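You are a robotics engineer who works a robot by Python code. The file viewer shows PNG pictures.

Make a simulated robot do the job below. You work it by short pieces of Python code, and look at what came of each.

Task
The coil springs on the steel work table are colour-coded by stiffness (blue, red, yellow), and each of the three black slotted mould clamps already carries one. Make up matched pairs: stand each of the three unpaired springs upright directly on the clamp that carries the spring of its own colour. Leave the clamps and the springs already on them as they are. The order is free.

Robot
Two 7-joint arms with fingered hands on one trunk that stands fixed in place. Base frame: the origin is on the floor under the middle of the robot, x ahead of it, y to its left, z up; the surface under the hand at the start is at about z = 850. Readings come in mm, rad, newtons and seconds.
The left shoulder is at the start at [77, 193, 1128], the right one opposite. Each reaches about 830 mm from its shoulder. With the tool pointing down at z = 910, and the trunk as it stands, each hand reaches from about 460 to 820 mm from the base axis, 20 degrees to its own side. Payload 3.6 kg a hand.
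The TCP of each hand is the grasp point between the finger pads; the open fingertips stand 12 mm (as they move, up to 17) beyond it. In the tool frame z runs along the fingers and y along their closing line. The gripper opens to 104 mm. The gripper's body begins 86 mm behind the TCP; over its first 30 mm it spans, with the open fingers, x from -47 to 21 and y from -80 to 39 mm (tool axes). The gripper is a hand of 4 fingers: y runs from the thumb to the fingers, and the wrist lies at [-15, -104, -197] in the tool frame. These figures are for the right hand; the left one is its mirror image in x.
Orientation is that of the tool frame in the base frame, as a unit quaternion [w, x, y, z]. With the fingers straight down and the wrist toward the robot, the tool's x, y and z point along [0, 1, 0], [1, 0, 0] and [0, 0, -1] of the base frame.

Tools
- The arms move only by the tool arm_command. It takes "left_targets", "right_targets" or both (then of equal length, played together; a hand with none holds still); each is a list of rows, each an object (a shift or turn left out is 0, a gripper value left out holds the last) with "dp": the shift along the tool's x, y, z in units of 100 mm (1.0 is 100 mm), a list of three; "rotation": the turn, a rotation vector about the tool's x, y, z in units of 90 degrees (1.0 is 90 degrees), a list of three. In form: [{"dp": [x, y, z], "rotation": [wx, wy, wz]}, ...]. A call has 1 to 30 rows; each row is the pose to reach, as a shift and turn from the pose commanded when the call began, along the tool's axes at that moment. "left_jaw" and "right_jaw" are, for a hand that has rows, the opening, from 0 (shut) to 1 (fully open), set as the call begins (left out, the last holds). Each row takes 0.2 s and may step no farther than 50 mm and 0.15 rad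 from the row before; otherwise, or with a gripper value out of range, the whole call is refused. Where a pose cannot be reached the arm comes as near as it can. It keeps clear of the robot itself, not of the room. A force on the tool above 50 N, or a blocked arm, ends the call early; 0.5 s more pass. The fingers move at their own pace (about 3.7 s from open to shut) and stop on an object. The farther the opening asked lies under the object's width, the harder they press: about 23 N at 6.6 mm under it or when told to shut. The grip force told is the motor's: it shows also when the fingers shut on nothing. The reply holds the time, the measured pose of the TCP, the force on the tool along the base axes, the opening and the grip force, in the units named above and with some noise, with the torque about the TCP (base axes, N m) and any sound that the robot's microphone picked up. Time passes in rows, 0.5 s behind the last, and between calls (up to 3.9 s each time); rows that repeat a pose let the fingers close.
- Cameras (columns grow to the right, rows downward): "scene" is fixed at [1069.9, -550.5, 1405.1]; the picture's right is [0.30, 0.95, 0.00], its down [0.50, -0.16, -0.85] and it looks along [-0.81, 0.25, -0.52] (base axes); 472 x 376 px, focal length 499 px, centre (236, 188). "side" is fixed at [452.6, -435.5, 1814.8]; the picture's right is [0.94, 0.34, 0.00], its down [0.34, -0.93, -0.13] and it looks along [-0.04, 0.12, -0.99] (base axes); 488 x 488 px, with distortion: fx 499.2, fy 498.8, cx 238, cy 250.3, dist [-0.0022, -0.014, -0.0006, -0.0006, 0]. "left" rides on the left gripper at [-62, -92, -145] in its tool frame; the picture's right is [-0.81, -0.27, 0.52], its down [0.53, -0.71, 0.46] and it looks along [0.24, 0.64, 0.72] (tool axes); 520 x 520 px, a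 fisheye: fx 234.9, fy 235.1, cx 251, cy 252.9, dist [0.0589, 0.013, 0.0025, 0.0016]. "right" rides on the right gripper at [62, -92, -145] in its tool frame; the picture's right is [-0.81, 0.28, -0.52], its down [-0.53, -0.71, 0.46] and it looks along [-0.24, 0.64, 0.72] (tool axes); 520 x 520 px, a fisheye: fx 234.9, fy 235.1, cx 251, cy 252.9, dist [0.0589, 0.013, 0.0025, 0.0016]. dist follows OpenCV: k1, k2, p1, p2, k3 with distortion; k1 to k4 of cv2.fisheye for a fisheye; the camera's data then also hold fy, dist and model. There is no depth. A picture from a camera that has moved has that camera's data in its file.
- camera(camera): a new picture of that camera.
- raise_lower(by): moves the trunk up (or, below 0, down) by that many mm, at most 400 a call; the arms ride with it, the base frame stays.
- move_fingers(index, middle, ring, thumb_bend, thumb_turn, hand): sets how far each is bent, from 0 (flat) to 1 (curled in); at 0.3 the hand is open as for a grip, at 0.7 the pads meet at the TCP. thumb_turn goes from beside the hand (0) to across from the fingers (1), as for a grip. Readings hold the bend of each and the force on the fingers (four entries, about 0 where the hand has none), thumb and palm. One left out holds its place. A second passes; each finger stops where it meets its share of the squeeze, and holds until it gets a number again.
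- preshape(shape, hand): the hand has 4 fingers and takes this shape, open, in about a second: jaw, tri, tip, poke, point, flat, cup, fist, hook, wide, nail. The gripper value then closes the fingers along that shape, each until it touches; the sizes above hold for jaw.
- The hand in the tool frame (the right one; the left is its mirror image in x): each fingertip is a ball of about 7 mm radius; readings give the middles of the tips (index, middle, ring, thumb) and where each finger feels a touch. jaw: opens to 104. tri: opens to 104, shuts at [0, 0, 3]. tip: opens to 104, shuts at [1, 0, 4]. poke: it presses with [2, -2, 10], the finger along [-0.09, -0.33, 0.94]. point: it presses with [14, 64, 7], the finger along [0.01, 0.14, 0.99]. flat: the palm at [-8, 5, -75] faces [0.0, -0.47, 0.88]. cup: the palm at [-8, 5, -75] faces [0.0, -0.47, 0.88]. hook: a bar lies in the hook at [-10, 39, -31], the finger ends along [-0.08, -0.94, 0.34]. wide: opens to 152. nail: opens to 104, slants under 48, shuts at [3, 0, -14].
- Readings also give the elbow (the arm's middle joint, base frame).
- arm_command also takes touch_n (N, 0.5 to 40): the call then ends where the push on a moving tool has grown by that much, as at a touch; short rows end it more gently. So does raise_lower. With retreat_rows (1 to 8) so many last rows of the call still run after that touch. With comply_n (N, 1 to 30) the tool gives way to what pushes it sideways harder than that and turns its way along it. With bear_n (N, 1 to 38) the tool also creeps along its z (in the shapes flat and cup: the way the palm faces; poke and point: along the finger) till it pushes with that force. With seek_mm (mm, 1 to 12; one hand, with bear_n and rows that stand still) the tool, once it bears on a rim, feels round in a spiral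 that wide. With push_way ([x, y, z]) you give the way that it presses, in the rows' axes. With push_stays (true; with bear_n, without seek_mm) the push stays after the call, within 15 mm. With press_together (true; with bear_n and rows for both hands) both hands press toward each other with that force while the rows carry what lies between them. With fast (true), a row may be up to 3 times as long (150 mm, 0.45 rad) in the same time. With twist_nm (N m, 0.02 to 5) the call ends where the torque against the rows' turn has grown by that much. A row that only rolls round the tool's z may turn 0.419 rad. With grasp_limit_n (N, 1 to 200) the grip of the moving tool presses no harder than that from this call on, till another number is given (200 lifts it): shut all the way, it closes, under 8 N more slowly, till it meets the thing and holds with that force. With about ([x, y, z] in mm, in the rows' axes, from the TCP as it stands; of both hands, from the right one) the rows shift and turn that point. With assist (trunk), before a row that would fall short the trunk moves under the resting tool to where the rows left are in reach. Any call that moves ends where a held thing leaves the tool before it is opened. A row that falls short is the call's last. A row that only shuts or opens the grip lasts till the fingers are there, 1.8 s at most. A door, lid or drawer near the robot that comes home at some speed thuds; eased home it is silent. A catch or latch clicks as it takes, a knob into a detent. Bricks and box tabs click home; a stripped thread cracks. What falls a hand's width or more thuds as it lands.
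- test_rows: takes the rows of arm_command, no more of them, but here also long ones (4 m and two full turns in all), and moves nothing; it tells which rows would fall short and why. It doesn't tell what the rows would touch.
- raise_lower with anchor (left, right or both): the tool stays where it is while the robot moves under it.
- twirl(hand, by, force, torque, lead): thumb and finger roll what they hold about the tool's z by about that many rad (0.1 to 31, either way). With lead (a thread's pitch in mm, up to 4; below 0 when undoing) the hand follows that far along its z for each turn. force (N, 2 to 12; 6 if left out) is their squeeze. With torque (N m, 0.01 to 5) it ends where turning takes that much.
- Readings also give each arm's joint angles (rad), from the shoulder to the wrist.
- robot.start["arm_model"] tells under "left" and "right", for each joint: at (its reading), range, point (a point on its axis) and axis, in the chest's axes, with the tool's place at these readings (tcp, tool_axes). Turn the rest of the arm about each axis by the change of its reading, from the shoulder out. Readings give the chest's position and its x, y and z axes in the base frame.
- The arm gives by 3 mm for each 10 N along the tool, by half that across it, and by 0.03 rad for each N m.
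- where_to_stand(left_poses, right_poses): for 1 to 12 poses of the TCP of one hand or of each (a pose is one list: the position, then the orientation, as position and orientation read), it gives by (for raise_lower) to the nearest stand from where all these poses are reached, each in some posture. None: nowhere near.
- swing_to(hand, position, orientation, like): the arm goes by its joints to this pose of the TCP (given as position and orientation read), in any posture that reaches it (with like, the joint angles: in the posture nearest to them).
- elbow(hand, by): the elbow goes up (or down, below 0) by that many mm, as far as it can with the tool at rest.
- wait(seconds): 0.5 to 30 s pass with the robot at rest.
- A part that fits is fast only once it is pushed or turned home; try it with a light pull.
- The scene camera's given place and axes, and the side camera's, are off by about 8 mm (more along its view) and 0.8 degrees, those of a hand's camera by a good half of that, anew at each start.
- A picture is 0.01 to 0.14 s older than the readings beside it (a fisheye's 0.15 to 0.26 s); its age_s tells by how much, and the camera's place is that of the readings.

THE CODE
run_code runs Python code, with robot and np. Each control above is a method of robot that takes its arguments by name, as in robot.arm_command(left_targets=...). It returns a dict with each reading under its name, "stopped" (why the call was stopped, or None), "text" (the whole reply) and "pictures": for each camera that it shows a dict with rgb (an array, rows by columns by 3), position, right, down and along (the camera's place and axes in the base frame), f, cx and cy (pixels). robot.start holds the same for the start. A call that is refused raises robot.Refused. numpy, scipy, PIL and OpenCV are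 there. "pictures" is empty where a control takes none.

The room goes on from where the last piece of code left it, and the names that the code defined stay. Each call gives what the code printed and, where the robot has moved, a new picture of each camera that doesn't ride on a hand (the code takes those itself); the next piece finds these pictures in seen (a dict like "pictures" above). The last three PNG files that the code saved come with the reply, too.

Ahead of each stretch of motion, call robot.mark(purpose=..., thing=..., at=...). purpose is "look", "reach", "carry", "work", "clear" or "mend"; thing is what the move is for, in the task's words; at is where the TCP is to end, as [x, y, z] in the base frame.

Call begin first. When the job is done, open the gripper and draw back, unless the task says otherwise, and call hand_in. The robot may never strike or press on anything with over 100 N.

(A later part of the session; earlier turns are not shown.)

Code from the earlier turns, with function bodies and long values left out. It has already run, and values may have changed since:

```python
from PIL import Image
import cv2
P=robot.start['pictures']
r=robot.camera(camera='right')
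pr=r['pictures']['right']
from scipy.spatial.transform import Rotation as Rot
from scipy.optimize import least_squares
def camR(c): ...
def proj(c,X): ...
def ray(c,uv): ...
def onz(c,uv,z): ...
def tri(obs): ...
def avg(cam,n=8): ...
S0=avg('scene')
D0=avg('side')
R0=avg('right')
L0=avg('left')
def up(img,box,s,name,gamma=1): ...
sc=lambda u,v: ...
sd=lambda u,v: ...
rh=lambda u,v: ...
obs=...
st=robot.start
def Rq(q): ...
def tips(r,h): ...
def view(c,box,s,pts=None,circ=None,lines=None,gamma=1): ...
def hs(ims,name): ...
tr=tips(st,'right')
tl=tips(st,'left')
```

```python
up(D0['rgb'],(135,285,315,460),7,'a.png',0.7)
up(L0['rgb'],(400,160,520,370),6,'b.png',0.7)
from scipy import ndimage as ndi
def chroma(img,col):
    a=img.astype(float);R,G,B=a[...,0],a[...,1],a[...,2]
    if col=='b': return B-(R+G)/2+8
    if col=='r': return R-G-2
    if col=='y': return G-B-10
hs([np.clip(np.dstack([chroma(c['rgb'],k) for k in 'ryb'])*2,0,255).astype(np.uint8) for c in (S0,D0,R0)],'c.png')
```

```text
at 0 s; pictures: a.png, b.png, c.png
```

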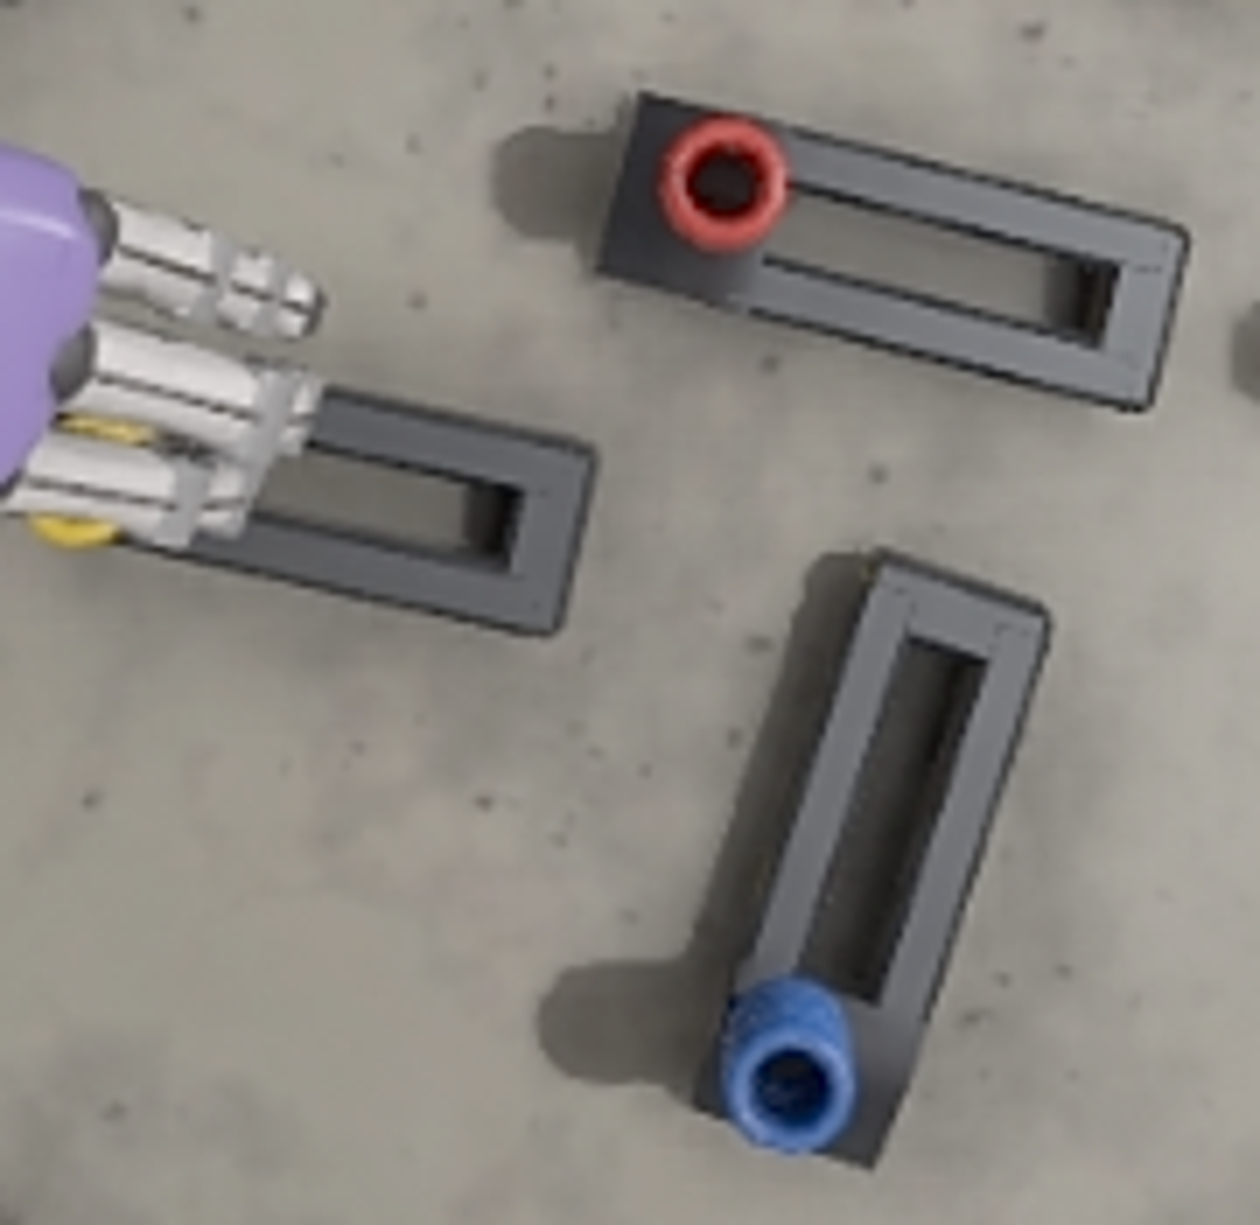

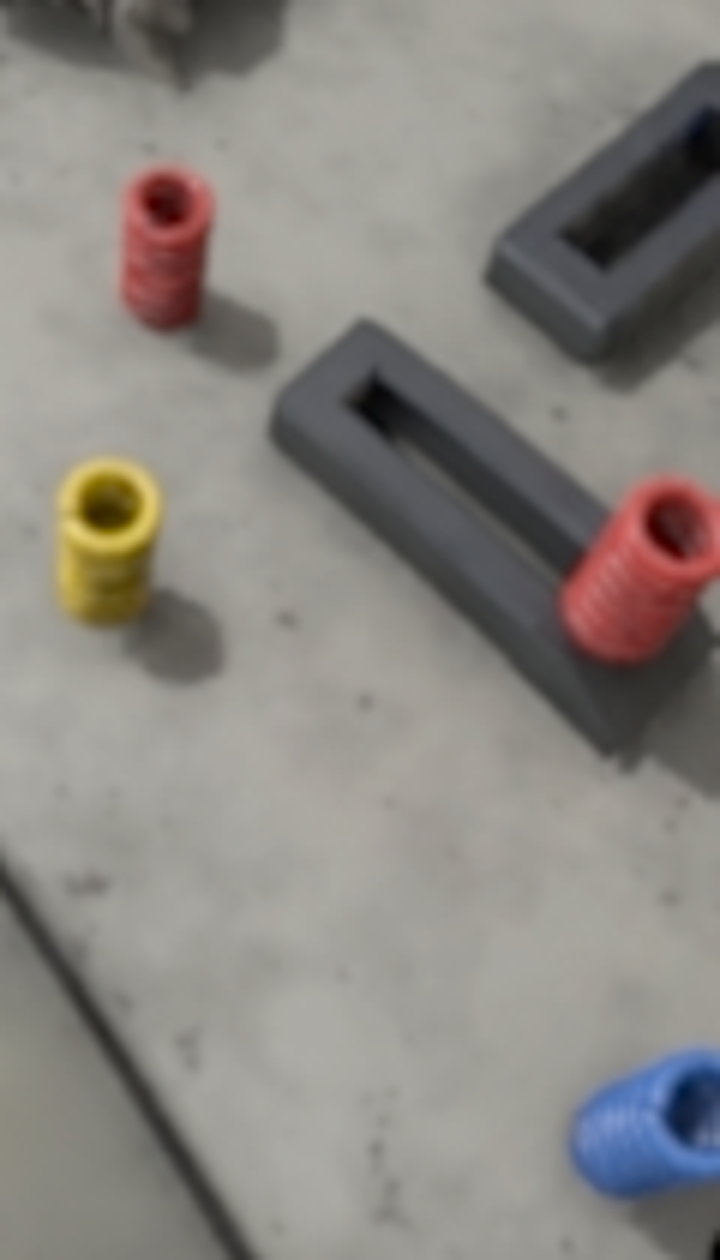

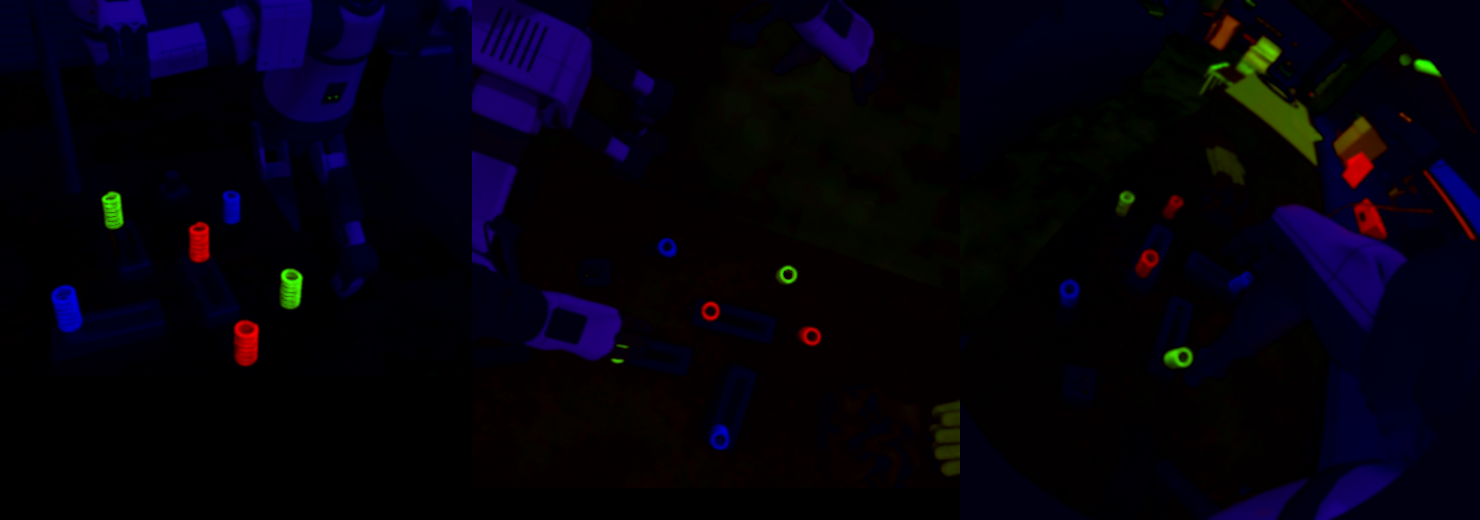

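```python
from scipy.spatial import ConvexHull
def px(box,s): return lambda u,v:np.array([box[0]+u/s-.5,box[1]+v/s-.5])
def adj(c,d):
    R=camR(c); c2=dict(c); c2['position']=c['position']+R@d[:3]; R2=R@Rot.from_rotvec(np.radians(d[3:6])).as_matrix()
    c2['right'],c2['down'],c2['along']=R2.T; return c2
tt=np.linspace(0,2*np.pi,48,endpoint=False)
def cylpts(x,y,z0,H,R,w=3.0):
    out=[]
    for r,z in [(R-w,z0),(R-0.3*w,z0+0.3*w),(R,z0+w),(R,z0+H-w),(R-.3*w,z0+H-.3*w),(R-w,z0+H)]:
        out.append(np.c_[x+r*np.cos(tt),y+r*np.sin(tt),np.full(len(tt),z)])
    return np.vstack(out)
ang=np.linspace(0,2*np.pi,24,endpoint=False);DIRS=np.c_[np.cos(ang),np.sin(ang)]
def support(c,col,uv,rad=40,frac=0.45):
    a=(c['rgb']/255.)**2.2; R,G,B=a[...,0],a[...,1],a[...,2]
    ch=chroma(c['rgb'],col)
    x0,y0=max(int(uv[0]-rad),0),max(int(uv[1]-rad),0)
    sub=ch[y0:int(uv[1]+rad),x0:int(uv[0]+rad)]; s=4
    sub=cv2.resize(sub,None,fx=s,fy=s,interpolation=cv2.INTER_CUBIC)
    loc=ndi.maximum_filter(sub,6*s)
    m=(sub>np.maximum(loc*0.55,24))
    m=ndi.binary_closing(m,iterations=4)
    lab,n=ndi.label(m); sz=ndi.sum(m,lab,range(1,n+1)); m=lab==(np.argmax(sz)+1)
    yy,xx=np.nonzero(m); U=np.c_[x0+(xx+.5)/s-.5,y0+(yy+.5)/s-.5]
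    return (U@DIRS.T).max(0)
spr0={'b':(336,-344),'y':(562,-320),'r':(635,-412),'bC':(532,-627),'yC':(335,-545),'rC':(448,-428)}
cl0={'r':(560,-428,0.1),'y':(440,-545,0.15),'b':(555,-545,1.6)}
names=[];x0=[];sig=[]
def addp(n,v,s):
    v=np.atleast_1d(v);s=np.broadcast_to(s,v.shape); IDX[n]=slice(len(x0),len(x0)+len(v));x0.extend(v);sig.extend(s)
IDX={}
addp('scene',np.zeros(6),[6,6,10,.6,.6,.6]);addp('side',np.zeros(6),[6,6,10,.6,.6,.6])
addp('right',np.zeros(6),[3.5,3.5,5,.35,.35,.35]);addp('left',np.zeros(6),[3.5,3.5,5,.35,.35,.35])
addp('zt',850,10);addp('H',60,20);addp('R',16,10);addp('hc',25,20);addp('w',22,10);addp('Ls',100,30)
for k,v in spr0.items(): addp('s'+k,v,100)
for k,v in cl0.items(): addp('c'+k,v,[100,100,1])
addp('dzC',0,5)
def clpt(p,k,u,v,dz=0):
    x,y,a=p[IDX['c'+k]]; return np.array([x+u*np.cos(a)-v*np.sin(a),y+u*np.sin(a)+v*np.cos(a),g(p,'zt')+g(p,'hc')+dz])
g=lambda p,n:p[IDX[n]][0]
def corner(p,k,n): return clpt(p,k,0 if n[0]=='h' else -g(p,'Ls'),g(p,'w')/2*(1 if n[1]=='l' else -1))
def sprpts(p,k): 
    x,y=p[IDX['s'+k]]; return cylpts(x,y,g(p,'zt')+(g(p,'hc')+g(p,'dzC') if 'C' in k else g(p,'hc') if 'P' in k else 0),g(p,'H'),g(p,'R'))
CO=[];SO=[];FO=[]
f=px((135,285),7)
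for k,n,u in [('r','hl',(1121,265)),('r','hr',(1102,348)),('y','hl',(525,489)),('y','hr',(509,571)),('b','hl',(910,636)),('b','hr',(990,661)),('b','nr',(877,1003))]: CO.append(('side',D0,k,n,f(*u),.5))
f=px((40,180),5)
for k,n,u in [('r','hl',(937,606)),('r','hr',(866,629)),('r','nl',(826,407)),('r','nr',(766,422)),('y','hl',(502,394)),('y','hr',(437,413)),('y','nl',(428,237)),('y','nr',(371,250)),('b','hr',(553,684)),('b','nr',(218,760))]: CO.append(('scene',S0,k,n,f(*u),.8))
f=px((90,180),5)
for k,n,u in [('r','hl',(543,258)),('r','hr',(578,277)),('y','hl',(637,628)),('y','hr',(678,645)),('b','hl',(735,420)),('b','hr',(751,386))]: CO.append(('right',R0,k,n,f(*u),.7))
f=px((400,160),6)
for k,n,u in [('r','hl',(340,400)),('r','hr',(376,370)),('b','hl',(603,272)),('b','hr',(557,233))]: CO.append(('left',L0,k,n,f(*u),.7))
for cn,c,ks in [('scene',S0,['b','y','r','bC','yC','rC']),('side',D0,['b','y','r','bC','rC']),('right',R0,['b','y','r','yC','rC']),('left',L0,['y','r'])]:
    for k in ks:
        uv=proj(c,[*spr0[k],910 if 'C' in k else 885])[0]; SO.append((cn,c,k,support(c,k[0],uv),np.ones(24,bool),1.0))
f=px((90,20),8)
for i,u in [(0,(450,585)),(1,(353,612)),(2,(254,598))]: FO.append(('scene',S0,tr[i],f(*u),2.5))
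f=px((400,0),8)
for i,u in [(3,(117,435)),(0,(500,660))]: FO.append(('scene',S0,tl[i],f(*u),2.5))
FO.append(('side',D0,tl[3],px((295,35),6)(75,205),2));FO.append(('side',D0,tl[0],px((295,35),6)(568,393),2));FO.append(('side',D0,tr[0],px((80,280),6)(575,287),2))
f=px((210,220),6)
for i,u in [(0,(355,175)),(1,(435,235)),(2,(525,275)),(3,(143,945))]: FO.append(('right',R0,tr[i],f(*u),4))
f=px((180,210),6)
for i,u in [(0,(337,213)),(1,(255,272)),(2,(160,308)),(3,(557,997))]: FO.append(('left',L0,tl[i],f(*u),4))
EXTRA=[]
def cam_of(p,cn,c):
    c2=adj(c,p[IDX[cn]])
    if 'id' in c: c2=adj(c2,p[IDX[c['id']]])
    return c2
def res(p,split=False):
    r0=(p-np.array(x0))/np.array(sig)
    r1=[(proj(cam_of(p,cn,c),corner(p,k,n))[0]-uv)/s for cn,c,k,n,uv,s in CO]
    r2=[(((proj(cam_of(p,cn,c),sprpts(p,k))@DIRS.T).max(0)-h)/s)[m] for cn,c,k,h,m,s in SO]
    r3=[(proj(cam_of(p,cn,c),X)[0]-uv)/s for cn,c,X,uv,s in FO]
    r4=[np.atleast_1d(e(p)) for e in EXTRA]
    if split: return r0,r1,r2,r3,r4
    return np.concatenate([r0]+r1+r2+r3+r4)
def solve(p0=None,verbose=True):
    q=np.array(x0,float)
    if p0 is not None: q[:len(p0)]=p0
    s=least_squares(res,q,x_scale=np.minimum(np.array(sig),5),loss='soft_l1',f_scale=2); p=s.x
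    sd_=np.sqrt(np.diag(np.linalg.inv(s.jac.T@s.jac)))
    if verbose:
        for n,i in IDX.items():
            if not n.startswith('v'): print(n,np.round(p[i],3 if n[0]=='c' else 1),'+-',np.round(sd_[i],1))
    return p
np.set_printoptions(suppress=True,linewidth=160)
p=solve()
r0,r1,r2,r3,r4=res(p,True)
print([np.round(a,1).tolist() for a in r1]);print([(o[0],o[2],round(a.mean(),1),round(a.std(),1)) for a,o in zip(r2,SO)]);print([np.round(a,1).tolist() for a in r3])
```

```text
scene [-4.1 -0.3  9.8 -1.  -0.6 -0.4] +- [3.2 2.5 3.3 0.2 0.2 0.2]
side [ 3.5 -3.8 -0.9 -0.3 -0.2  0.5] +- [3.8 3.9 2.9 0.3 0.3 0.2]
right [-4.5 -6.1 -5.5 -0.  -0.5 -0.8] +- [1.9 1.8 1.9 0.2 0.3 0.3]
left [ 2.4 -1.8 -2.3  0.2  0.4  0.1] +- [1.7 1.8 2.7 0.3 0.3 0.2]
zt [850.1] +- [2.3]
H [56.6] +- [0.7]
R [14.7] +- [0.2]
hc [24.7] +- [0.8]
w [20.9] +- [0.5]
Ls [92.] +- [0.9]
sb [ 333.8 -344.5] +- [1.5 1.2]
sy [ 564.  -319.3] +- [1.5 1.2]
sr [ 639.4 -412.8] +- [1.7 1.4]
sbC [ 538.4 -632.8] +- [1.9 1.9]
syC [ 323.6 -554.5] +- [1.7 1.7]
srC [ 450.3 -430.6] +- [1.4 1.2]
cr [ 557.176 -426.581    0.098] +- [1.6 1.4 0. ]
cy [ 427.47  -534.613    0.141] +- [1.7 1.6 0. ]
cb [ 545.918 -526.015    1.578] +- [1.7 1.6 0. ]
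dzC [2.4] +- [0.7]
[[-0.4, -0.1], [0.0, -1.9], [-0.4, 0.1], [-0.4, -0.9], [0.7, -0.1], [-0.7, 0.2], [-0.3, 0.1], [-1.0, -0.2], [-0.2, -1.0], [0.6, 1.0], [-0.0, 1.3], [-0.5, -0.3], [-0.2, -0.6], [0.3, -0.2], [-0.3, 0.3], [0.4, 0.8], [-0.9, 0.7], [0.4, -1.6], [2.1, -0.5], [0.0, -1.5], [1.5, -0.8], [-0.9, 0.0], [-1.3, 0.1], [0.2, 0.9], [1.0, -0.8], [0.2, 0.3], [-0.1, 0.4]]
[('scene', 'b', np.float64(0.1), np.float64(0.3)), ('scene', 'y', np.float64(0.3), np.float64(0.5)), ('scene', 'r', np.float64(-0.2), np.float64(0.4)), ('scene', 'bC', np.float64(-0.9), np.float64(0.3)), ('scene', 'yC', np.float64(-0.2), np.float64(0.4)), ('scene', 'rC', np.float64(-0.4), np.float64(0.5)), ('side', 'b', np.float64(0.1), np.float64(0.3)), ('side', 'y', np.float64(0.8), np.float64(0.8)), ('side', 'r', np.float64(0.1), np.float64(0.5)), ('side', 'bC', np.float64(-0.3), np.float64(0.3)), ('side', 'rC', np.float64(-0.5), np.float64(0.1)), ('right', 'b', np.float64(0.1), np.float64(0.6)), ('right', 'y', np.float64(3.2), np.float64(2.8)), ('right', 'r', np.float64(0.4), np.float64(0.3)), ('right', 'yC', np.float64(0.4), np.float64(0.6)), ('right', 'rC', np.float64(-0.1), np.float64(0.4)), ('left', 'y', np.float64(-0.1), np.float64(0.3)), ('left', 'r', np.float64(0.0), np.float64(0.2))]
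[[0.5, -0.1], [0.7, -0.5], [0.4, -0.3], [-0.3, 0.2], [-0.3, 0.1], [0.5, -0.2], [-0.4, -0.6], [-0.6, 0.2], [0.1, 0.1], [-0.0, -0.1], [0.2, 0.3], [0.1, -0.8], [0.1, 0.1], [0.2, 0.1], [0.2, 0.1], [-0.0, -0.7]]
at 0 s; pictures: none, as the robot has not moved
```

```python
SO=[o for o in SO if not(o[0]=='right' and o[2]=='y')]
p=solve(p,False)
Sc=cam_of(p,'scene',S0);Dc=cam_of(p,'side',D0);Rc=cam_of(p,'right',R0)
print('pole',onz(Sc,(73,188),850),onz(Rc,(205,469),850), 'table corner',onz(Dc,(80,158),850))
def toolR(yaw):
    return Rot.from_euler('z',yaw,degrees=True).as_matrix()@np.array([[0,1,0],[1,0,0],[0,0,-1.]]).T
def quat(R):
    q=Rot.from_matrix(R).as_quat(); return [q[3],q[0],q[1],q[2]]
cmdP=np.array(st['right_position']);cmdR=toolR(0)
def rows_from(poses,P0=None,R0_=None):
    P0=cmdP if P0 is None else P0; R0_=cmdR if R0_ is None else R0_
    return [{'dp':(R0_.T@(np.array(P)-P0)/100).tolist(),'rotation':(Rot.from_matrix(R0_.T@R).as_rotvec()/(np.pi/2)).tolist()} for P,R in poses]
for yaw in [0,-20,-40]:
    W=[(334,-344,960),(334,-344,890),(334,-344,1000),(546,-523,1000),(546,-523,915),(546,-523,980),(639,-413,980),(639,-413,890),(639,-413,940),(560,-426,915),(560,-426,980),(564,-319,980),(564,-319,890),(564,-319,1000),(430,-534,1000),(430,-534,915)]
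    r=robot.test_rows(right_targets=rows_from([(w,toolR(yaw)) for w in W]))
    print(yaw,{k:v for k,v in r.items()})
    print(robot.where_to_stand(right_poses=[list(w)+quat(toolR(yaw)) for w in W if w[2]<920])['text'])
AM=st['arm_model']['right']
def fk(q,r=st):
    C=np.array(r['chest axes']).T; c0=np.array(r['chest position'])
    R=np.eye(3);t=np.zeros(3);pts=[];axs=[]
    for i in range(7):
        a=np.array(AM['axis'][i]);pt=np.array(AM['point'][i])
        pts.append(R@pt+t);axs.append(R@a)
        Ri=Rot.from_rotvec(a/np.linalg.norm(a)*(q[i]-AM['at'][i])).as_matrix()
        t=R@(pt-Ri@pt)+t;R=R@Ri
    tcp=R@np.array(AM['tcp'])+t;T=R@np.array(AM['tool_axes']).T
    return np.array(pts)@C.T+c0,np.array(axs)@C.T,C@tcp+c0,C@T
def ik(q,P,Rt,r=st):
    q=np.array(q,float);lo,hi=np.array(AM['range']).T
    for it in range(200):
        pts,axs,tcp,T=fk(q,r)
        e=np.r_[(P-tcp)/300,Rot.from_matrix(Rt@T.T).as_rotvec()]
        if np.linalg.norm(e)<1e-3:break
        J=np.vstack([np.cross(axs,tcp-pts).T/300,axs.T])
        e*=min(1,0.05/np.linalg.norm(e))
        q=np.clip(q+J.T@np.linalg.solve(J@J.T+1e-4*np.eye(6),e),lo,hi)
    return q
for yaw in [0,-20,-40]:
    q=st['right_joint angles'];print(yaw)
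    for w in W:
        q=ik(q,np.array(w),toolR(yaw));pts,_,tcp,_=fk(q)
        if w[2]<920 or w[0]==430: print(w,np.round(q,2),'elbow',pts[3].round(),'wrist',pts[5].round(),np.round(tcp-w))
```

```text
pole [ 136.9575462  -624.60286731  850.        ] [ 137.12872877 -627.04784494  850.        ] table corner [  52.13058724 -248.78103634  850.        ]
0 {'stopped': None, 'text': 'right hand would fall short: row 1, 2, 3 (row 1: joint 4 at its end (1 is at the shoulder); short by 24.0 mm and 0.0 rad; another posture of the arm reaches the last pose; with assist the robot looks for a place from which the rows are in reach)\nright fingertips at the last pose, as now bent (base frame): [[488.0, -527.0, 912.0], [489.0, -544.0, 911.0], [489.0, -561.0, 915.0], [371.0, -533.0, 913.0]]', 'right hand would fall short': 'row 1, 2, 3 (row 1: joint 4 at its end (1 is at the shoulder); short by 24.0 mm and 0.0 rad; another posture of the arm reaches the last pose; with assist the robot looks for a place from which the rows are in reach)', 'right fingertips at the last pose, as now bent (base frame)': [[488.0, -527.0, 912.0], [489.0, -544.0, 911.0], [489.0, -561.0, 915.0], [371.0, -533.0, 913.0]], 'pictures': {}}
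by: -200.0
-20 {'stopped': None, 'text': 'right hand would fall short: row 1, 2, 3 (row 1: joint 4 at its end (1 is at the shoulder); short by 58.0 mm and 0.087 rad; another posture of the arm reaches the last pose; with assist the robot looks for a place from which the rows are in reach)\nright fingertips at the last pose, as now bent (base frame): [[487.0, -548.0, 912.0], [482.0, -564.0, 911.0], [476.0, -580.0, 915.0], [375.0, -513.0, 913.0]]', 'right hand would fall short': 'row 1, 2, 3 (row 1: joint 4 at its end (1 is at the shoulder); short by 58.0 mm and 0.087 rad; another posture of the arm reaches the last pose; with assist the robot looks for a place from which the rows are in reach)', 'right fingertips at the last pose, as now bent (base frame)': [[487.0, -548.0, 912.0], [482.0, -564.0, 911.0], [476.0, -580.0, 915.0], [375.0, -513.0, 913.0]], 'pictures': {}}
by: -300.0
-40 {'stopped': None, 'text': 'right hand would fall short: row 1, 2, 3 (row 1: joint 4 at its end (1 is at the shoulder); short by 78.0 mm and 0.244 rad; another posture of the arm reaches the last pose; with assist the robot looks for a place from which the rows are in reach)\nright fingertips at the last pose, as now bent (base frame): [[479.0, -566.0, 912.0], [469.0, -580.0, 911.0], [458.0, -593.0, 915.0], [385.0, -495.0, 913.0]]', 'right hand would fall short': 'row 1, 2, 3 (row 1: joint 4 at its end (1 is at the shoulder); short by 78.0 mm and 0.244 rad; another posture of the arm reaches the last pose; with assist the robot looks for a place from which the rows are in reach)', 'right fingertips at the last pose, as now bent (base frame)': [[479.0, -566.0, 912.0], [469.0, -580.0, 911.0], [458.0, -593.0, 915.0], [385.0, -495.0, 913.0]], 'pictures': {}}
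by: -300.0
0
(334, -344, 890) [-0.02  0.8   0.77  2.51  1.   -1.51  0.34] elbow [ -12. -432.  946.] wrist [ 235. -370. 1083.] [  1. -12.  -7.]
(546, -523, 915) [-0.25  1.84  0.5   1.37  1.9  -0.67 -0.11] elbow [ 164. -490. 1178.] wrist [ 441. -538. 1112.] [-0. -0. -0.]
(639, -413, 890) [-0.54  2.23  0.57  1.28  1.94 -0.47  0.2 ] elbow [ 269. -430. 1202.] wrist [ 534. -428. 1087.] [-0.  0. -0.]
(560, -426, 915) [-0.16  2.01  0.33  1.64  1.65 -0.54  0.39] elbow [ 188. -471. 1220.] wrist [ 456. -441. 1112.] [-0.  0. -0.]
(564, -319, 890) [-0.27  2.23  0.36  1.84  1.2  -0.48  1.11] elbow [ 239. -433. 1247.] wrist [ 460. -334. 1087.] [-0.  0.  0.]
(430, -534, 1000) [ 1.13  1.94 -0.69  1.7   1.95 -0.82 -0.14] elbow [  43. -491. 1219.] wrist [ 326. -549. 1197.] [-0.  0.  0.]
(430, -534, 915) [ 1.09  1.88 -0.87  1.73  1.88 -0.6  -0.14] elbow [  54. -498. 1200.] wrist [ 326. -549. 1112.] [-0.  0. -0.]
-20
(334, -344, 890) [-0.09  0.94  0.69  2.51  0.76 -1.58  0.86] elbow [  -5. -456.  978.] wrist [ 249. -354. 1074.] [  2. -39. -20.]
(546, -523, 915) [-0.25  1.83  0.54  1.5   1.41 -0.75  0.61] elbow [ 161. -491. 1177.] wrist [ 443. -501. 1112.] [-0.  0. -0.]
(639, -413, 890) [-0.55  2.25  0.62  1.37  1.43 -0.63  0.97] elbow [ 273. -425. 1204.] wrist [ 536. -391. 1087.] [-0.  0.  0.]
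(560, -426, 915) [-0.25  1.98  0.5   1.72  1.23 -0.78  1.04] elbow [ 192. -474. 1207.] wrist [ 457. -404. 1112.] [-0.  0. -0.]
(564, -319, 890) [-0.39  2.2   0.57  1.88  1.05 -0.84  1.51] elbow [ 248. -436. 1226.] wrist [ 461. -297. 1087.] [-0.  0.  0.]
(430, -534, 1000) [ 0.32  1.25  0.75  1.84  1.13 -1.54  0.33] elbow [  80. -496. 1047.] wrist [ 327. -512. 1197.] [-0.  0. -0.]
(430, -534, 915) [ 0.25  1.1   0.68  1.86  1.   -1.39  0.3 ] elbow [  61. -479. 1001.] wrist [ 327. -512. 1112.] [-0.  0. -0.]
-40
(334, -344, 890) [-0.14  1.23  0.57  2.51  0.68 -1.73  1.47] elbow [  38. -492. 1042.] wrist [ 272. -325. 1074.] [  8. -52. -16.]
(546, -523, 915) [-0.33  1.88  0.62  1.56  1.18 -0.95  1.13] elbow [ 176. -486. 1181.] wrist [ 456. -467. 1112.] [-0.  0. -0.]
(639, -413, 890) [-0.61  2.3   0.71  1.37  1.27 -0.89  1.4 ] elbow [ 288. -413. 1199.] wrist [ 549. -357. 1087.] [-0.  0.  0.]
(560, -426, 915) [-0.36  2.04  0.63  1.74  1.12 -1.03  1.46] elbow [ 213. -464. 1207.] wrist [ 470. -370. 1112.] [-0.  0. -0.]
(564, -319, 890) [-0.48  2.27  0.68  1.86  1.08 -1.11  1.82] elbow [ 272. -420. 1222.] wrist [ 474. -263. 1087.] [-0.  0.  0.]
(430, -534, 1000) [ 0.19  1.35  0.76  1.91  1.01 -1.58  0.78] elbow [  79. -502. 1075.] wrist [ 340. -478. 1197.] [-0. -0. -0.]
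(430, -534, 915) [ 0.11  1.23  0.64  1.94  0.86 -1.41  0.82] elbow [  61. -493. 1039.] wrist [ 340. -478. 1112.] [-0.  0. -0.]
at 0 s; pictures: scene, side
```

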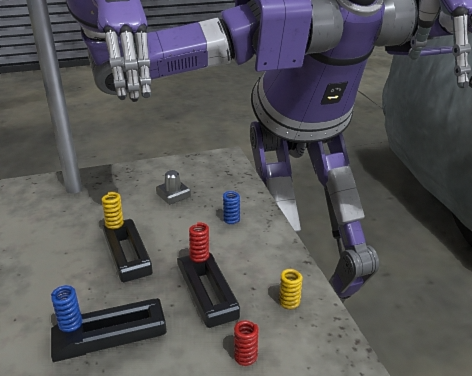

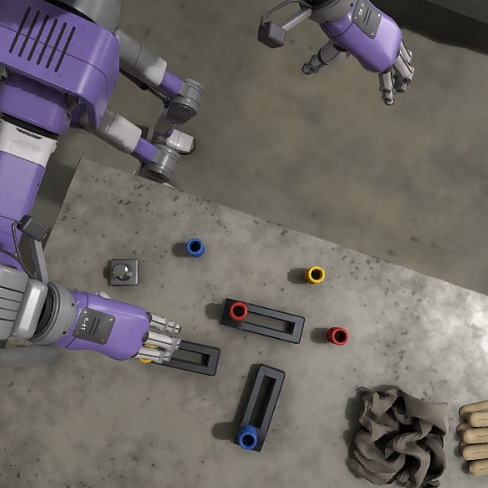

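```python
for yaw in [20,30,40,50]:
    W=[((334,-344,1000),yaw),((334,-344,890),yaw),((334,-344,1005),yaw),((546,-523,1005),10),((546,-523,915),10),((546,-523,980),10),((639,-413,980),10),((639,-413,890),10),((639,-413,940),10),((560,-426,915),10),((560,-426,980),10),((564,-319,980),10),((564,-319,890),10),((564,-319,1000),10),((430,-534,1000),0),((430,-534,915),0)]
    r=robot.test_rows(right_targets=rows_from([(w,toolR(y)) for w,y in W]))
    print(yaw,r['text'])
    q=st['right_joint angles']
    for w,y in W[:5]:
        q=ik(q,np.array(w),toolR(y));pts,_,tcp,_=fk(q)
        print(w,np.round(q,2),'elbow',pts[3].round(),'wrist',pts[5].round(),np.round(tcp-w))
print('stud',onz(Dc,(124,272),870), tri([(Sc,(172,174)),(Dc,(120,271)),(Rc,(119.5,383))]))
```

```text
20 every row is in reach
right fingertips at the last pose, as now bent (base frame): [[488.0, -527.0, 912.0], [489.0, -544.0, 911.0], [489.0, -561.0, 915.0], [371.0, -533.0, 913.0]]
(334, -344, 1000) [ 0.18  1.06  1.    2.42  1.56 -1.67  0.14] elbow [  46. -478. 1001.] wrist [ 241. -394. 1197.] [-0.  0.  0.]
(334, -344, 890) [ 0.03  0.79  0.81  2.44  1.25 -1.5  -0.08] elbow [  -6. -431.  941.] wrist [ 241. -394. 1087.] [-0.  0. -0.]
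(334, -344, 1005) [ 0.2   1.08  1.01  2.41  1.57 -1.68  0.15] elbow [  48. -480. 1004.] wrist [ 241. -394. 1202.] [-0.  0.  0.]
(546, -523, 1005) [-0.12  1.89  0.56  1.24  2.1  -0.93 -0.41] elbow [ 165. -484. 1203.] wrist [ 446. -556. 1202.] [-0.  0.  0.]
(546, -523, 915) [-0.32  1.86  0.55  1.27  2.15 -0.71 -0.48] elbow [ 172. -488. 1177.] wrist [ 446. -556. 1112.] [ 0.  0. -0.]
30 every row is in reach
right fingertips at the last pose, as now bent (base frame): [[488.0, -527.0, 912.0], [489.0, -544.0, 911.0], [489.0, -561.0, 915.0], [371.0, -533.0, 913.0]]
(334, -344, 1000) [ 0.2   1.07  0.98  2.35  1.65 -1.67 -0.04] elbow [  49. -479. 1002.] wrist [ 251. -409. 1197.] [-0.  0.  0.]
(334, -344, 890) [ 0.05  0.82  0.81  2.37  1.37 -1.51 -0.26] elbow [   1. -435.  943.] wrist [ 251. -409. 1087.] [-0.  0. -0.]
(334, -344, 1005) [ 0.21  1.08  0.98  2.35  1.66 -1.67 -0.03] elbow [  51. -481. 1005.] wrist [ 251. -409. 1202.] [-0.  0.  0.]
(546, -523, 1005) [-0.11  1.9   0.54  1.24  2.1  -0.93 -0.41] elbow [ 165. -484. 1204.] wrist [ 446. -556. 1202.] [0. 0. 0.]
(546, -523, 915) [-0.32  1.87  0.54  1.27  2.16 -0.71 -0.49] elbow [ 172. -487. 1178.] wrist [ 446. -556. 1112.] [ 0.  0. -0.]
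40 every row is in reach
right fingertips at the last pose, as now bent (base frame): [[488.0, -527.0, 912.0], [489.0, -544.0, 911.0], [489.0, -561.0, 915.0], [371.0, -533.0, 913.0]]
(334, -344, 1000) [ 0.21  1.1   0.95  2.28  1.74 -1.66 -0.22] elbow [  53. -482. 1007.] wrist [ 264. -423. 1197.] [-0.  0. -0.]
(334, -344, 890) [ 0.08  0.85  0.79  2.3   1.48 -1.53 -0.44] elbow [  10. -442.  949.] wrist [ 264. -422. 1087.] [-0.  0. -0.]
(334, -344, 1005) [ 0.22  1.11  0.95  2.28  1.75 -1.67 -0.21] elbow [  55. -483. 1010.] wrist [ 263. -422. 1202.] [-0.  0.  0.]
(546, -523, 1005) [-0.1   1.9   0.54  1.24  2.11 -0.93 -0.42] elbow [ 165. -484. 1205.] wrist [ 446. -556. 1202.] [-0.  0.  0.]
(546, -523, 915) [-0.31  1.87  0.53  1.27  2.16 -0.71 -0.49] elbow [ 173. -487. 1179.] wrist [ 446. -556. 1112.] [ 0.  0. -0.]
50 every row is in reach
right fingertips at the last pose, as now bent (base frame): [[488.0, -527.0, 912.0], [489.0, -544.0, 911.0], [489.0, -561.0, 915.0], [371.0, -533.0, 913.0]]
(334, -344, 1000) [ 0.23  1.13  0.91  2.21  1.83 -1.67 -0.39] elbow [  59. -485. 1016.] wrist [ 278. -434. 1197.] [-0.  0. -0.]
(334, -344, 890) [ 0.1   0.9   0.75  2.23  1.58 -1.55 -0.6 ] elbow [  19. -451.  959.] wrist [ 278. -434. 1087.] [-0.  0. -0.]
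(334, -344, 1005) [ 0.24  1.14  0.91  2.21  1.84 -1.68 -0.38] elbow [  61. -487. 1019.] wrist [ 278. -433. 1202.] [-0.  0.  0.]
(546, -523, 1005) [-0.1   1.9   0.53  1.24  2.11 -0.93 -0.42] elbow [ 165. -484. 1206.] wrist [ 446. -556. 1202.] [-0.  0.  0.]
(546, -523, 915) [-0.31  1.87  0.53  1.27  2.17 -0.71 -0.49] elbow [ 173. -487. 1179.] wrist [ 446. -556. 1112.] [ 0.  0. -0.]
stud [ 221.36504666 -433.01854505  870.        ] (array([ 220.12514729, -432.12592392,  898.06471595]), [array([-0.4,  0.1]), array([ 0. , -0.9]), array([ 0.6, -0.1])])
at 0 s; pictures: scene, side
```

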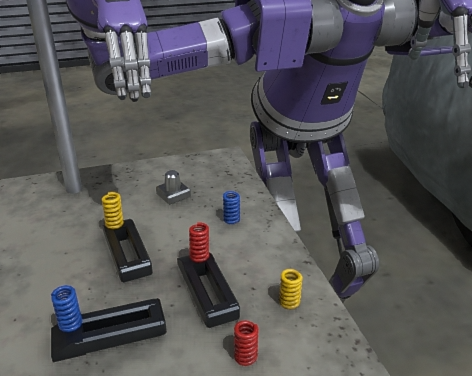

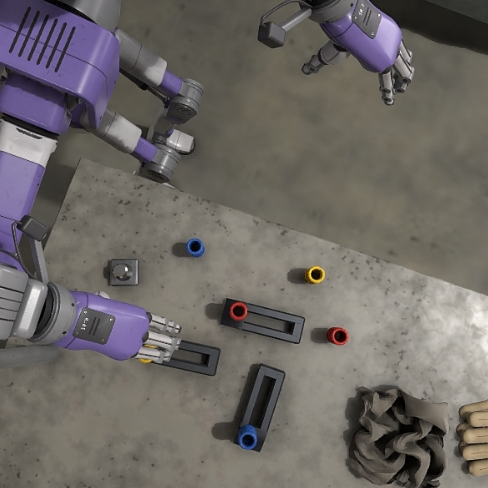

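```python
last=st
def pose(r=None):
    r=last if r is None else r
    return np.array(r['right_position'],float),Rq(r['right_orientation'])
def path(wps,R1,step=36,blend=35,nmin=2,rot=(0,1)):
    P0,Ra=pose(); pts=[P0]+[np.array(w,float) for w in wps]
    dense=[pts[0]]
    for i in range(1,len(pts)-1):
        a,b,c=pts[i-1],pts[i],pts[i+1]
        la,lc=np.linalg.norm(b-a),np.linalg.norm(c-b)
        A=b+(a-b)/la*min(blend,la*.5);C=b+(c-b)/lc*min(blend,lc*.5)
        dense+= [(1-t)**2*A+2*t*(1-t)*b+t*t*C for t in np.linspace(0,1,12)]
    dense.append(pts[-1]);dense=np.array(dense)
    s=np.r_[0,np.cumsum(np.linalg.norm(np.diff(dense,axis=0),axis=1))]
    rv=Rot.from_matrix(Ra.T@R1).as_rotvec()
    n=max(nmin,int(np.ceil(s[-1]/step*1.33)),int(np.ceil(np.linalg.norm(rv)/(rot[1]-rot[0])/0.13*1.33)))
    T=np.linspace(0,1,401);v=np.clip(np.minimum(T,1-T)/0.25,0,1);E=np.r_[0,np.cumsum((v[1:]+v[:-1])/2)];E/=E[-1]
    out=[]
    for i in range(1,n+1):
        e=np.interp(i/n,T,E);er=np.clip((e-rot[0])/(rot[1]-rot[0]),0,1)
        out.append((np.array([np.interp(e*s[-1],s,dense[:,j]) for j in range(3)]),Ra@Rot.from_rotvec(rv*er).as_matrix()))
    return out
def rep(r):
    P,R=pose(r)
    print('t',r['t'],'stopped',r['stopped'],'pos',P,'tool z',R[:,2].round(3),'yaw',np.degrees(np.arctan2(R[1,1],R[0,1])).round(1))
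    for k in r:
        if k.startswith('right') and k not in('right_position','right_orientation') or 'sound' in k or k=='chest position': print('  ',k,r[k])
def go(poses,**kw):
    global last
    last=robot.arm_command(right_targets=rows_from(poses,*pose()),**kw); rep(last); return last
sb=p[IDX['sb']]
tgt=[sb[0],sb[1],945]
robot.mark(purpose='reach',thing='unpaired blue spring',at=[sb[0],sb[1],890])
last=robot.preshape(shape='tri',hand='right');rep(last)
ps=path([[sb[0],sb[1],990],tgt],toolR(30),rot=(0,.8))
print(robot.test_rows(right_targets=rows_from(ps,*pose()))['text'])
go(ps,right_jaw=0.58)
R1=avg('right');S1=avg('scene');D1=avg('side');r1_=last
up(R1['rgb'],(0,0,520,520),2,'a.png')
```

```text
t 0.9 stopped None pos [ 319.2 -486.4 1135.4] tool z [ 0.  0. -1.] yaw 0.0
   right_contact_force [1.0, 0.6, -0.4]
   right_moment [-0.03, 0.01, 0.0]
   right_finger_gap 102.0
   right_gripper_force 0.1
   right_shape tri
   right_bend [0.31, 0.3, 0.92, 0.3, 0.97]
   right_finger forces [0.1, 0.1, 0.1, 0.0, 0.0, 0.0]
   right_fingertips [[8.8, 57.7, 3.6], [-8.8, 59.2, 3.9], [-24.9, -7.5, -50.3], [-0.1, -59.7, 1.7]]
   right_joint angles [0.283, 1.328, 1.307, 1.909, 1.555, -1.986, 0.115]
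   right_elbow [72.3, -500.6, 1080.2]
   chest position [59.3, -0.7, 1138.4]
every row is in reach
right fingertips at the last pose, as now bent (base frame): [[380.0, -307.0, 942.0], [390.0, -322.0, 941.0], [341.0, -369.0, 995.0], [284.0, -373.0, 943.0]]
t 3.3 stopped None pos [ 334.4 -343.4  945.3] tool z [-0.    -0.004 -1.   ] yaw 30.0
   right_contact_force [-0.2, -1.6, -0.2]
   right_moment [0.01, -0.03, 0.02]
   right_finger_gap 59.7
   right_gripper_force 0.1
   right_shape tri
   right_bend [0.47, 0.47, 0.95, 0.47, 1.0]
   right_finger forces [0.1, 0.1, 0.1, 0.1, 0.1, 0.0]
   right_fingertips [[8.1, 37.3, 4.2], [-9.6, 37.7, 4.0], [-25.0, -7.4, -55.3], [-0.1, -37.5, 2.8]]
   right_joint angles [0.07, 0.958, 0.927, 2.379, 1.517, -1.559, -0.147]
   right_elbow [19.6, -461.2, 979.7]
   right joints allow a turn about the tool's z of [0.349, -3.316]
   chest position [59.3, -0.7, 1138.8]
at 4 s; pictures: scene, side, a.png
```

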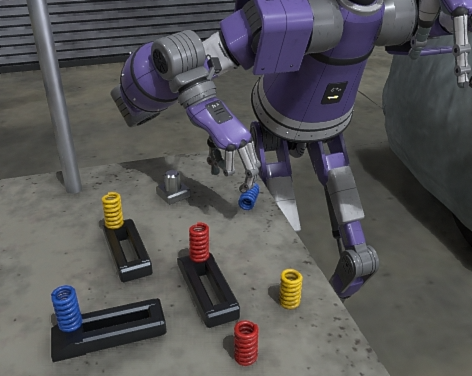

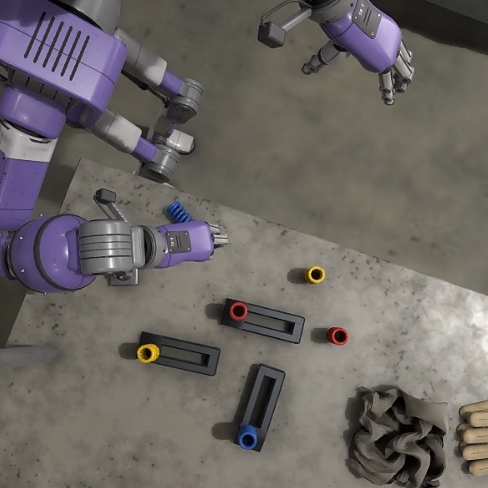

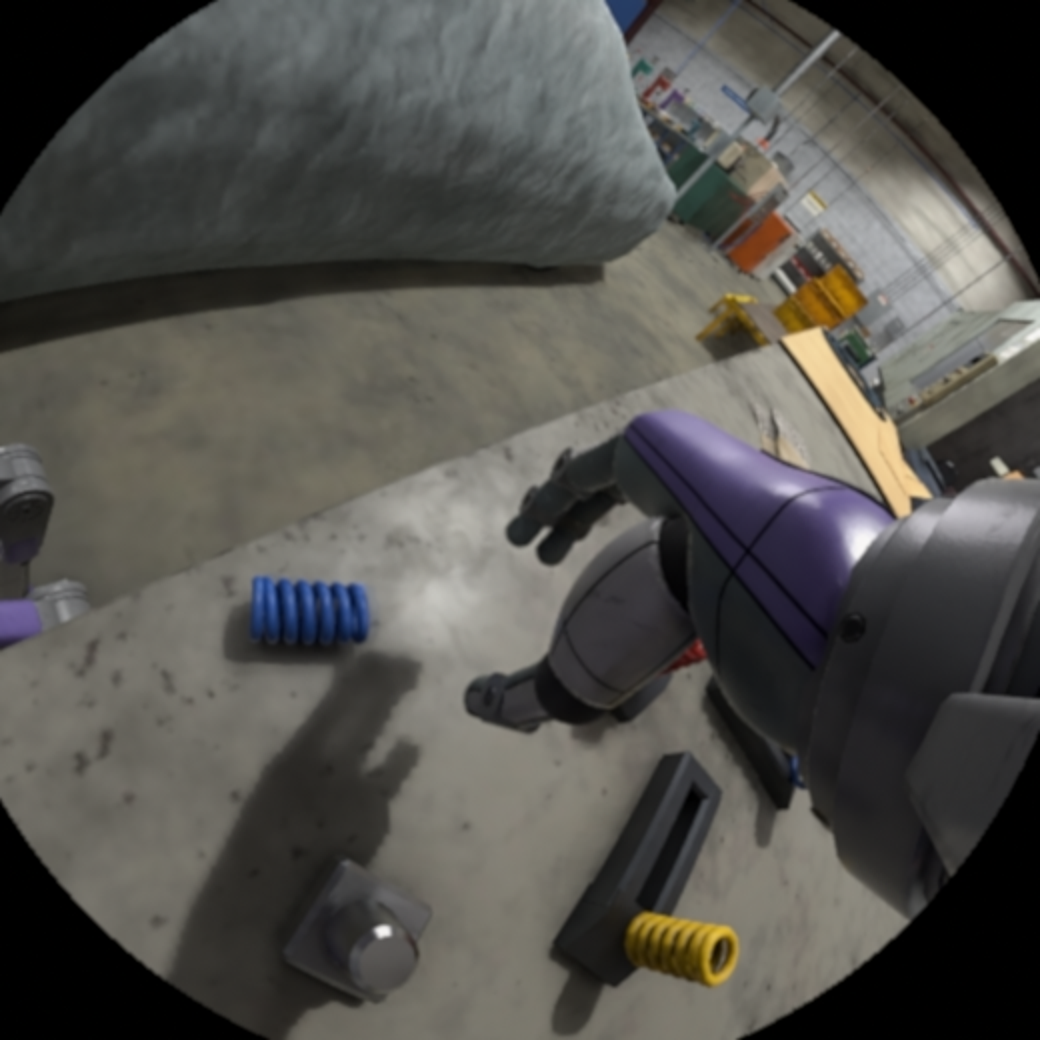

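```python
print(last['text'])
R1b=avg('right');S1b=avg('scene');D1b=avg('side');L1=avg('left')
hs([view(R1,(105,270,205,345),7,gamma=.7),view(R1b,(105,270,205,345),7,gamma=.7)],'a.png')
hs([view(S1b,(195,140,285,225),8,gamma=.7),view(D1b,(150,180,240,265),8,gamma=.7)],'b.png')
up(L1['rgb'],(0,0,520,520),2,'c.png')
Rc=cam_of(p,'right',R1b)
print(onz(Rc,(127,305),865.5),onz(Rc,(183,307),865.5))
```

```text
t: 3.3
left_position: [491.2, -88.5, 1171.1]
left_orientation: [0.0, 0.707, 0.707, 0.0]
left_contact_force: [-0.5, 0.1, -0.8]
left_moment: [0.0, 0.01, 0.0]
left_finger_gap: 103.6
left_gripper_force: 0.0
left_shape: jaw
left_bend: [0.3, 0.3, 0.3, 0.3, 0.97]
left_finger forces: [0.0, 0.0, 0.0, 0.1, 0.1, 0.0]
left_fingertips: [[-5.3, 58.1, 2.8], [11.2, 58.5, 3.9], [27.6, 59.9, 0.1], [0.0, -58.7, 1.8]]
left_joint angles: [2.365, 0.028, -1.063, 1.529, 1.115, -2.009, 1.295]
left_elbow: [377.2, 175.5, 1219.6]
right_position: [334.4, -343.4, 945.3]
right_orientation: [0.001, 0.5, 0.866, -0.002]
right_contact_force: [-0.2, -1.6, -0.2]
right_moment: [0.01, -0.03, 0.02]
right_finger_gap: 59.7
right_gripper_force: 0.1
right_shape: tri
right_bend: [0.47, 0.47, 0.95, 0.47, 1.0]
right_finger forces: [0.1, 0.1, 0.1, 0.1, 0.1, 0.0]
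right_fingertips: [[8.1, 37.3, 4.2], [-9.6, 37.7, 4.0], [-25.0, -7.4, -55.3], [-0.1, -37.5, 2.8]]
right_joint angles: [0.07, 0.958, 0.927, 2.379, 1.517, -1.559, -0.147]
right_elbow: [19.6, -461.2, 979.7]
right joints allow a turn about the tool's z of: [0.349, -3.316]
trunk travel left (down, up): [-361.0, 175.0]
chest position: [59.3, -0.7, 1138.8]
chest axes: [[0.8576, 0.0, -0.5143], [0.0, 1.0, 0.0], [0.5143, 0.0, 0.8576]]
[ 263.20505255 -281.60991453  865.5       ] [ 312.11823276 -309.47726963  865.5       ]
at 4 s; pictures: a.png, b.png, c.png
```

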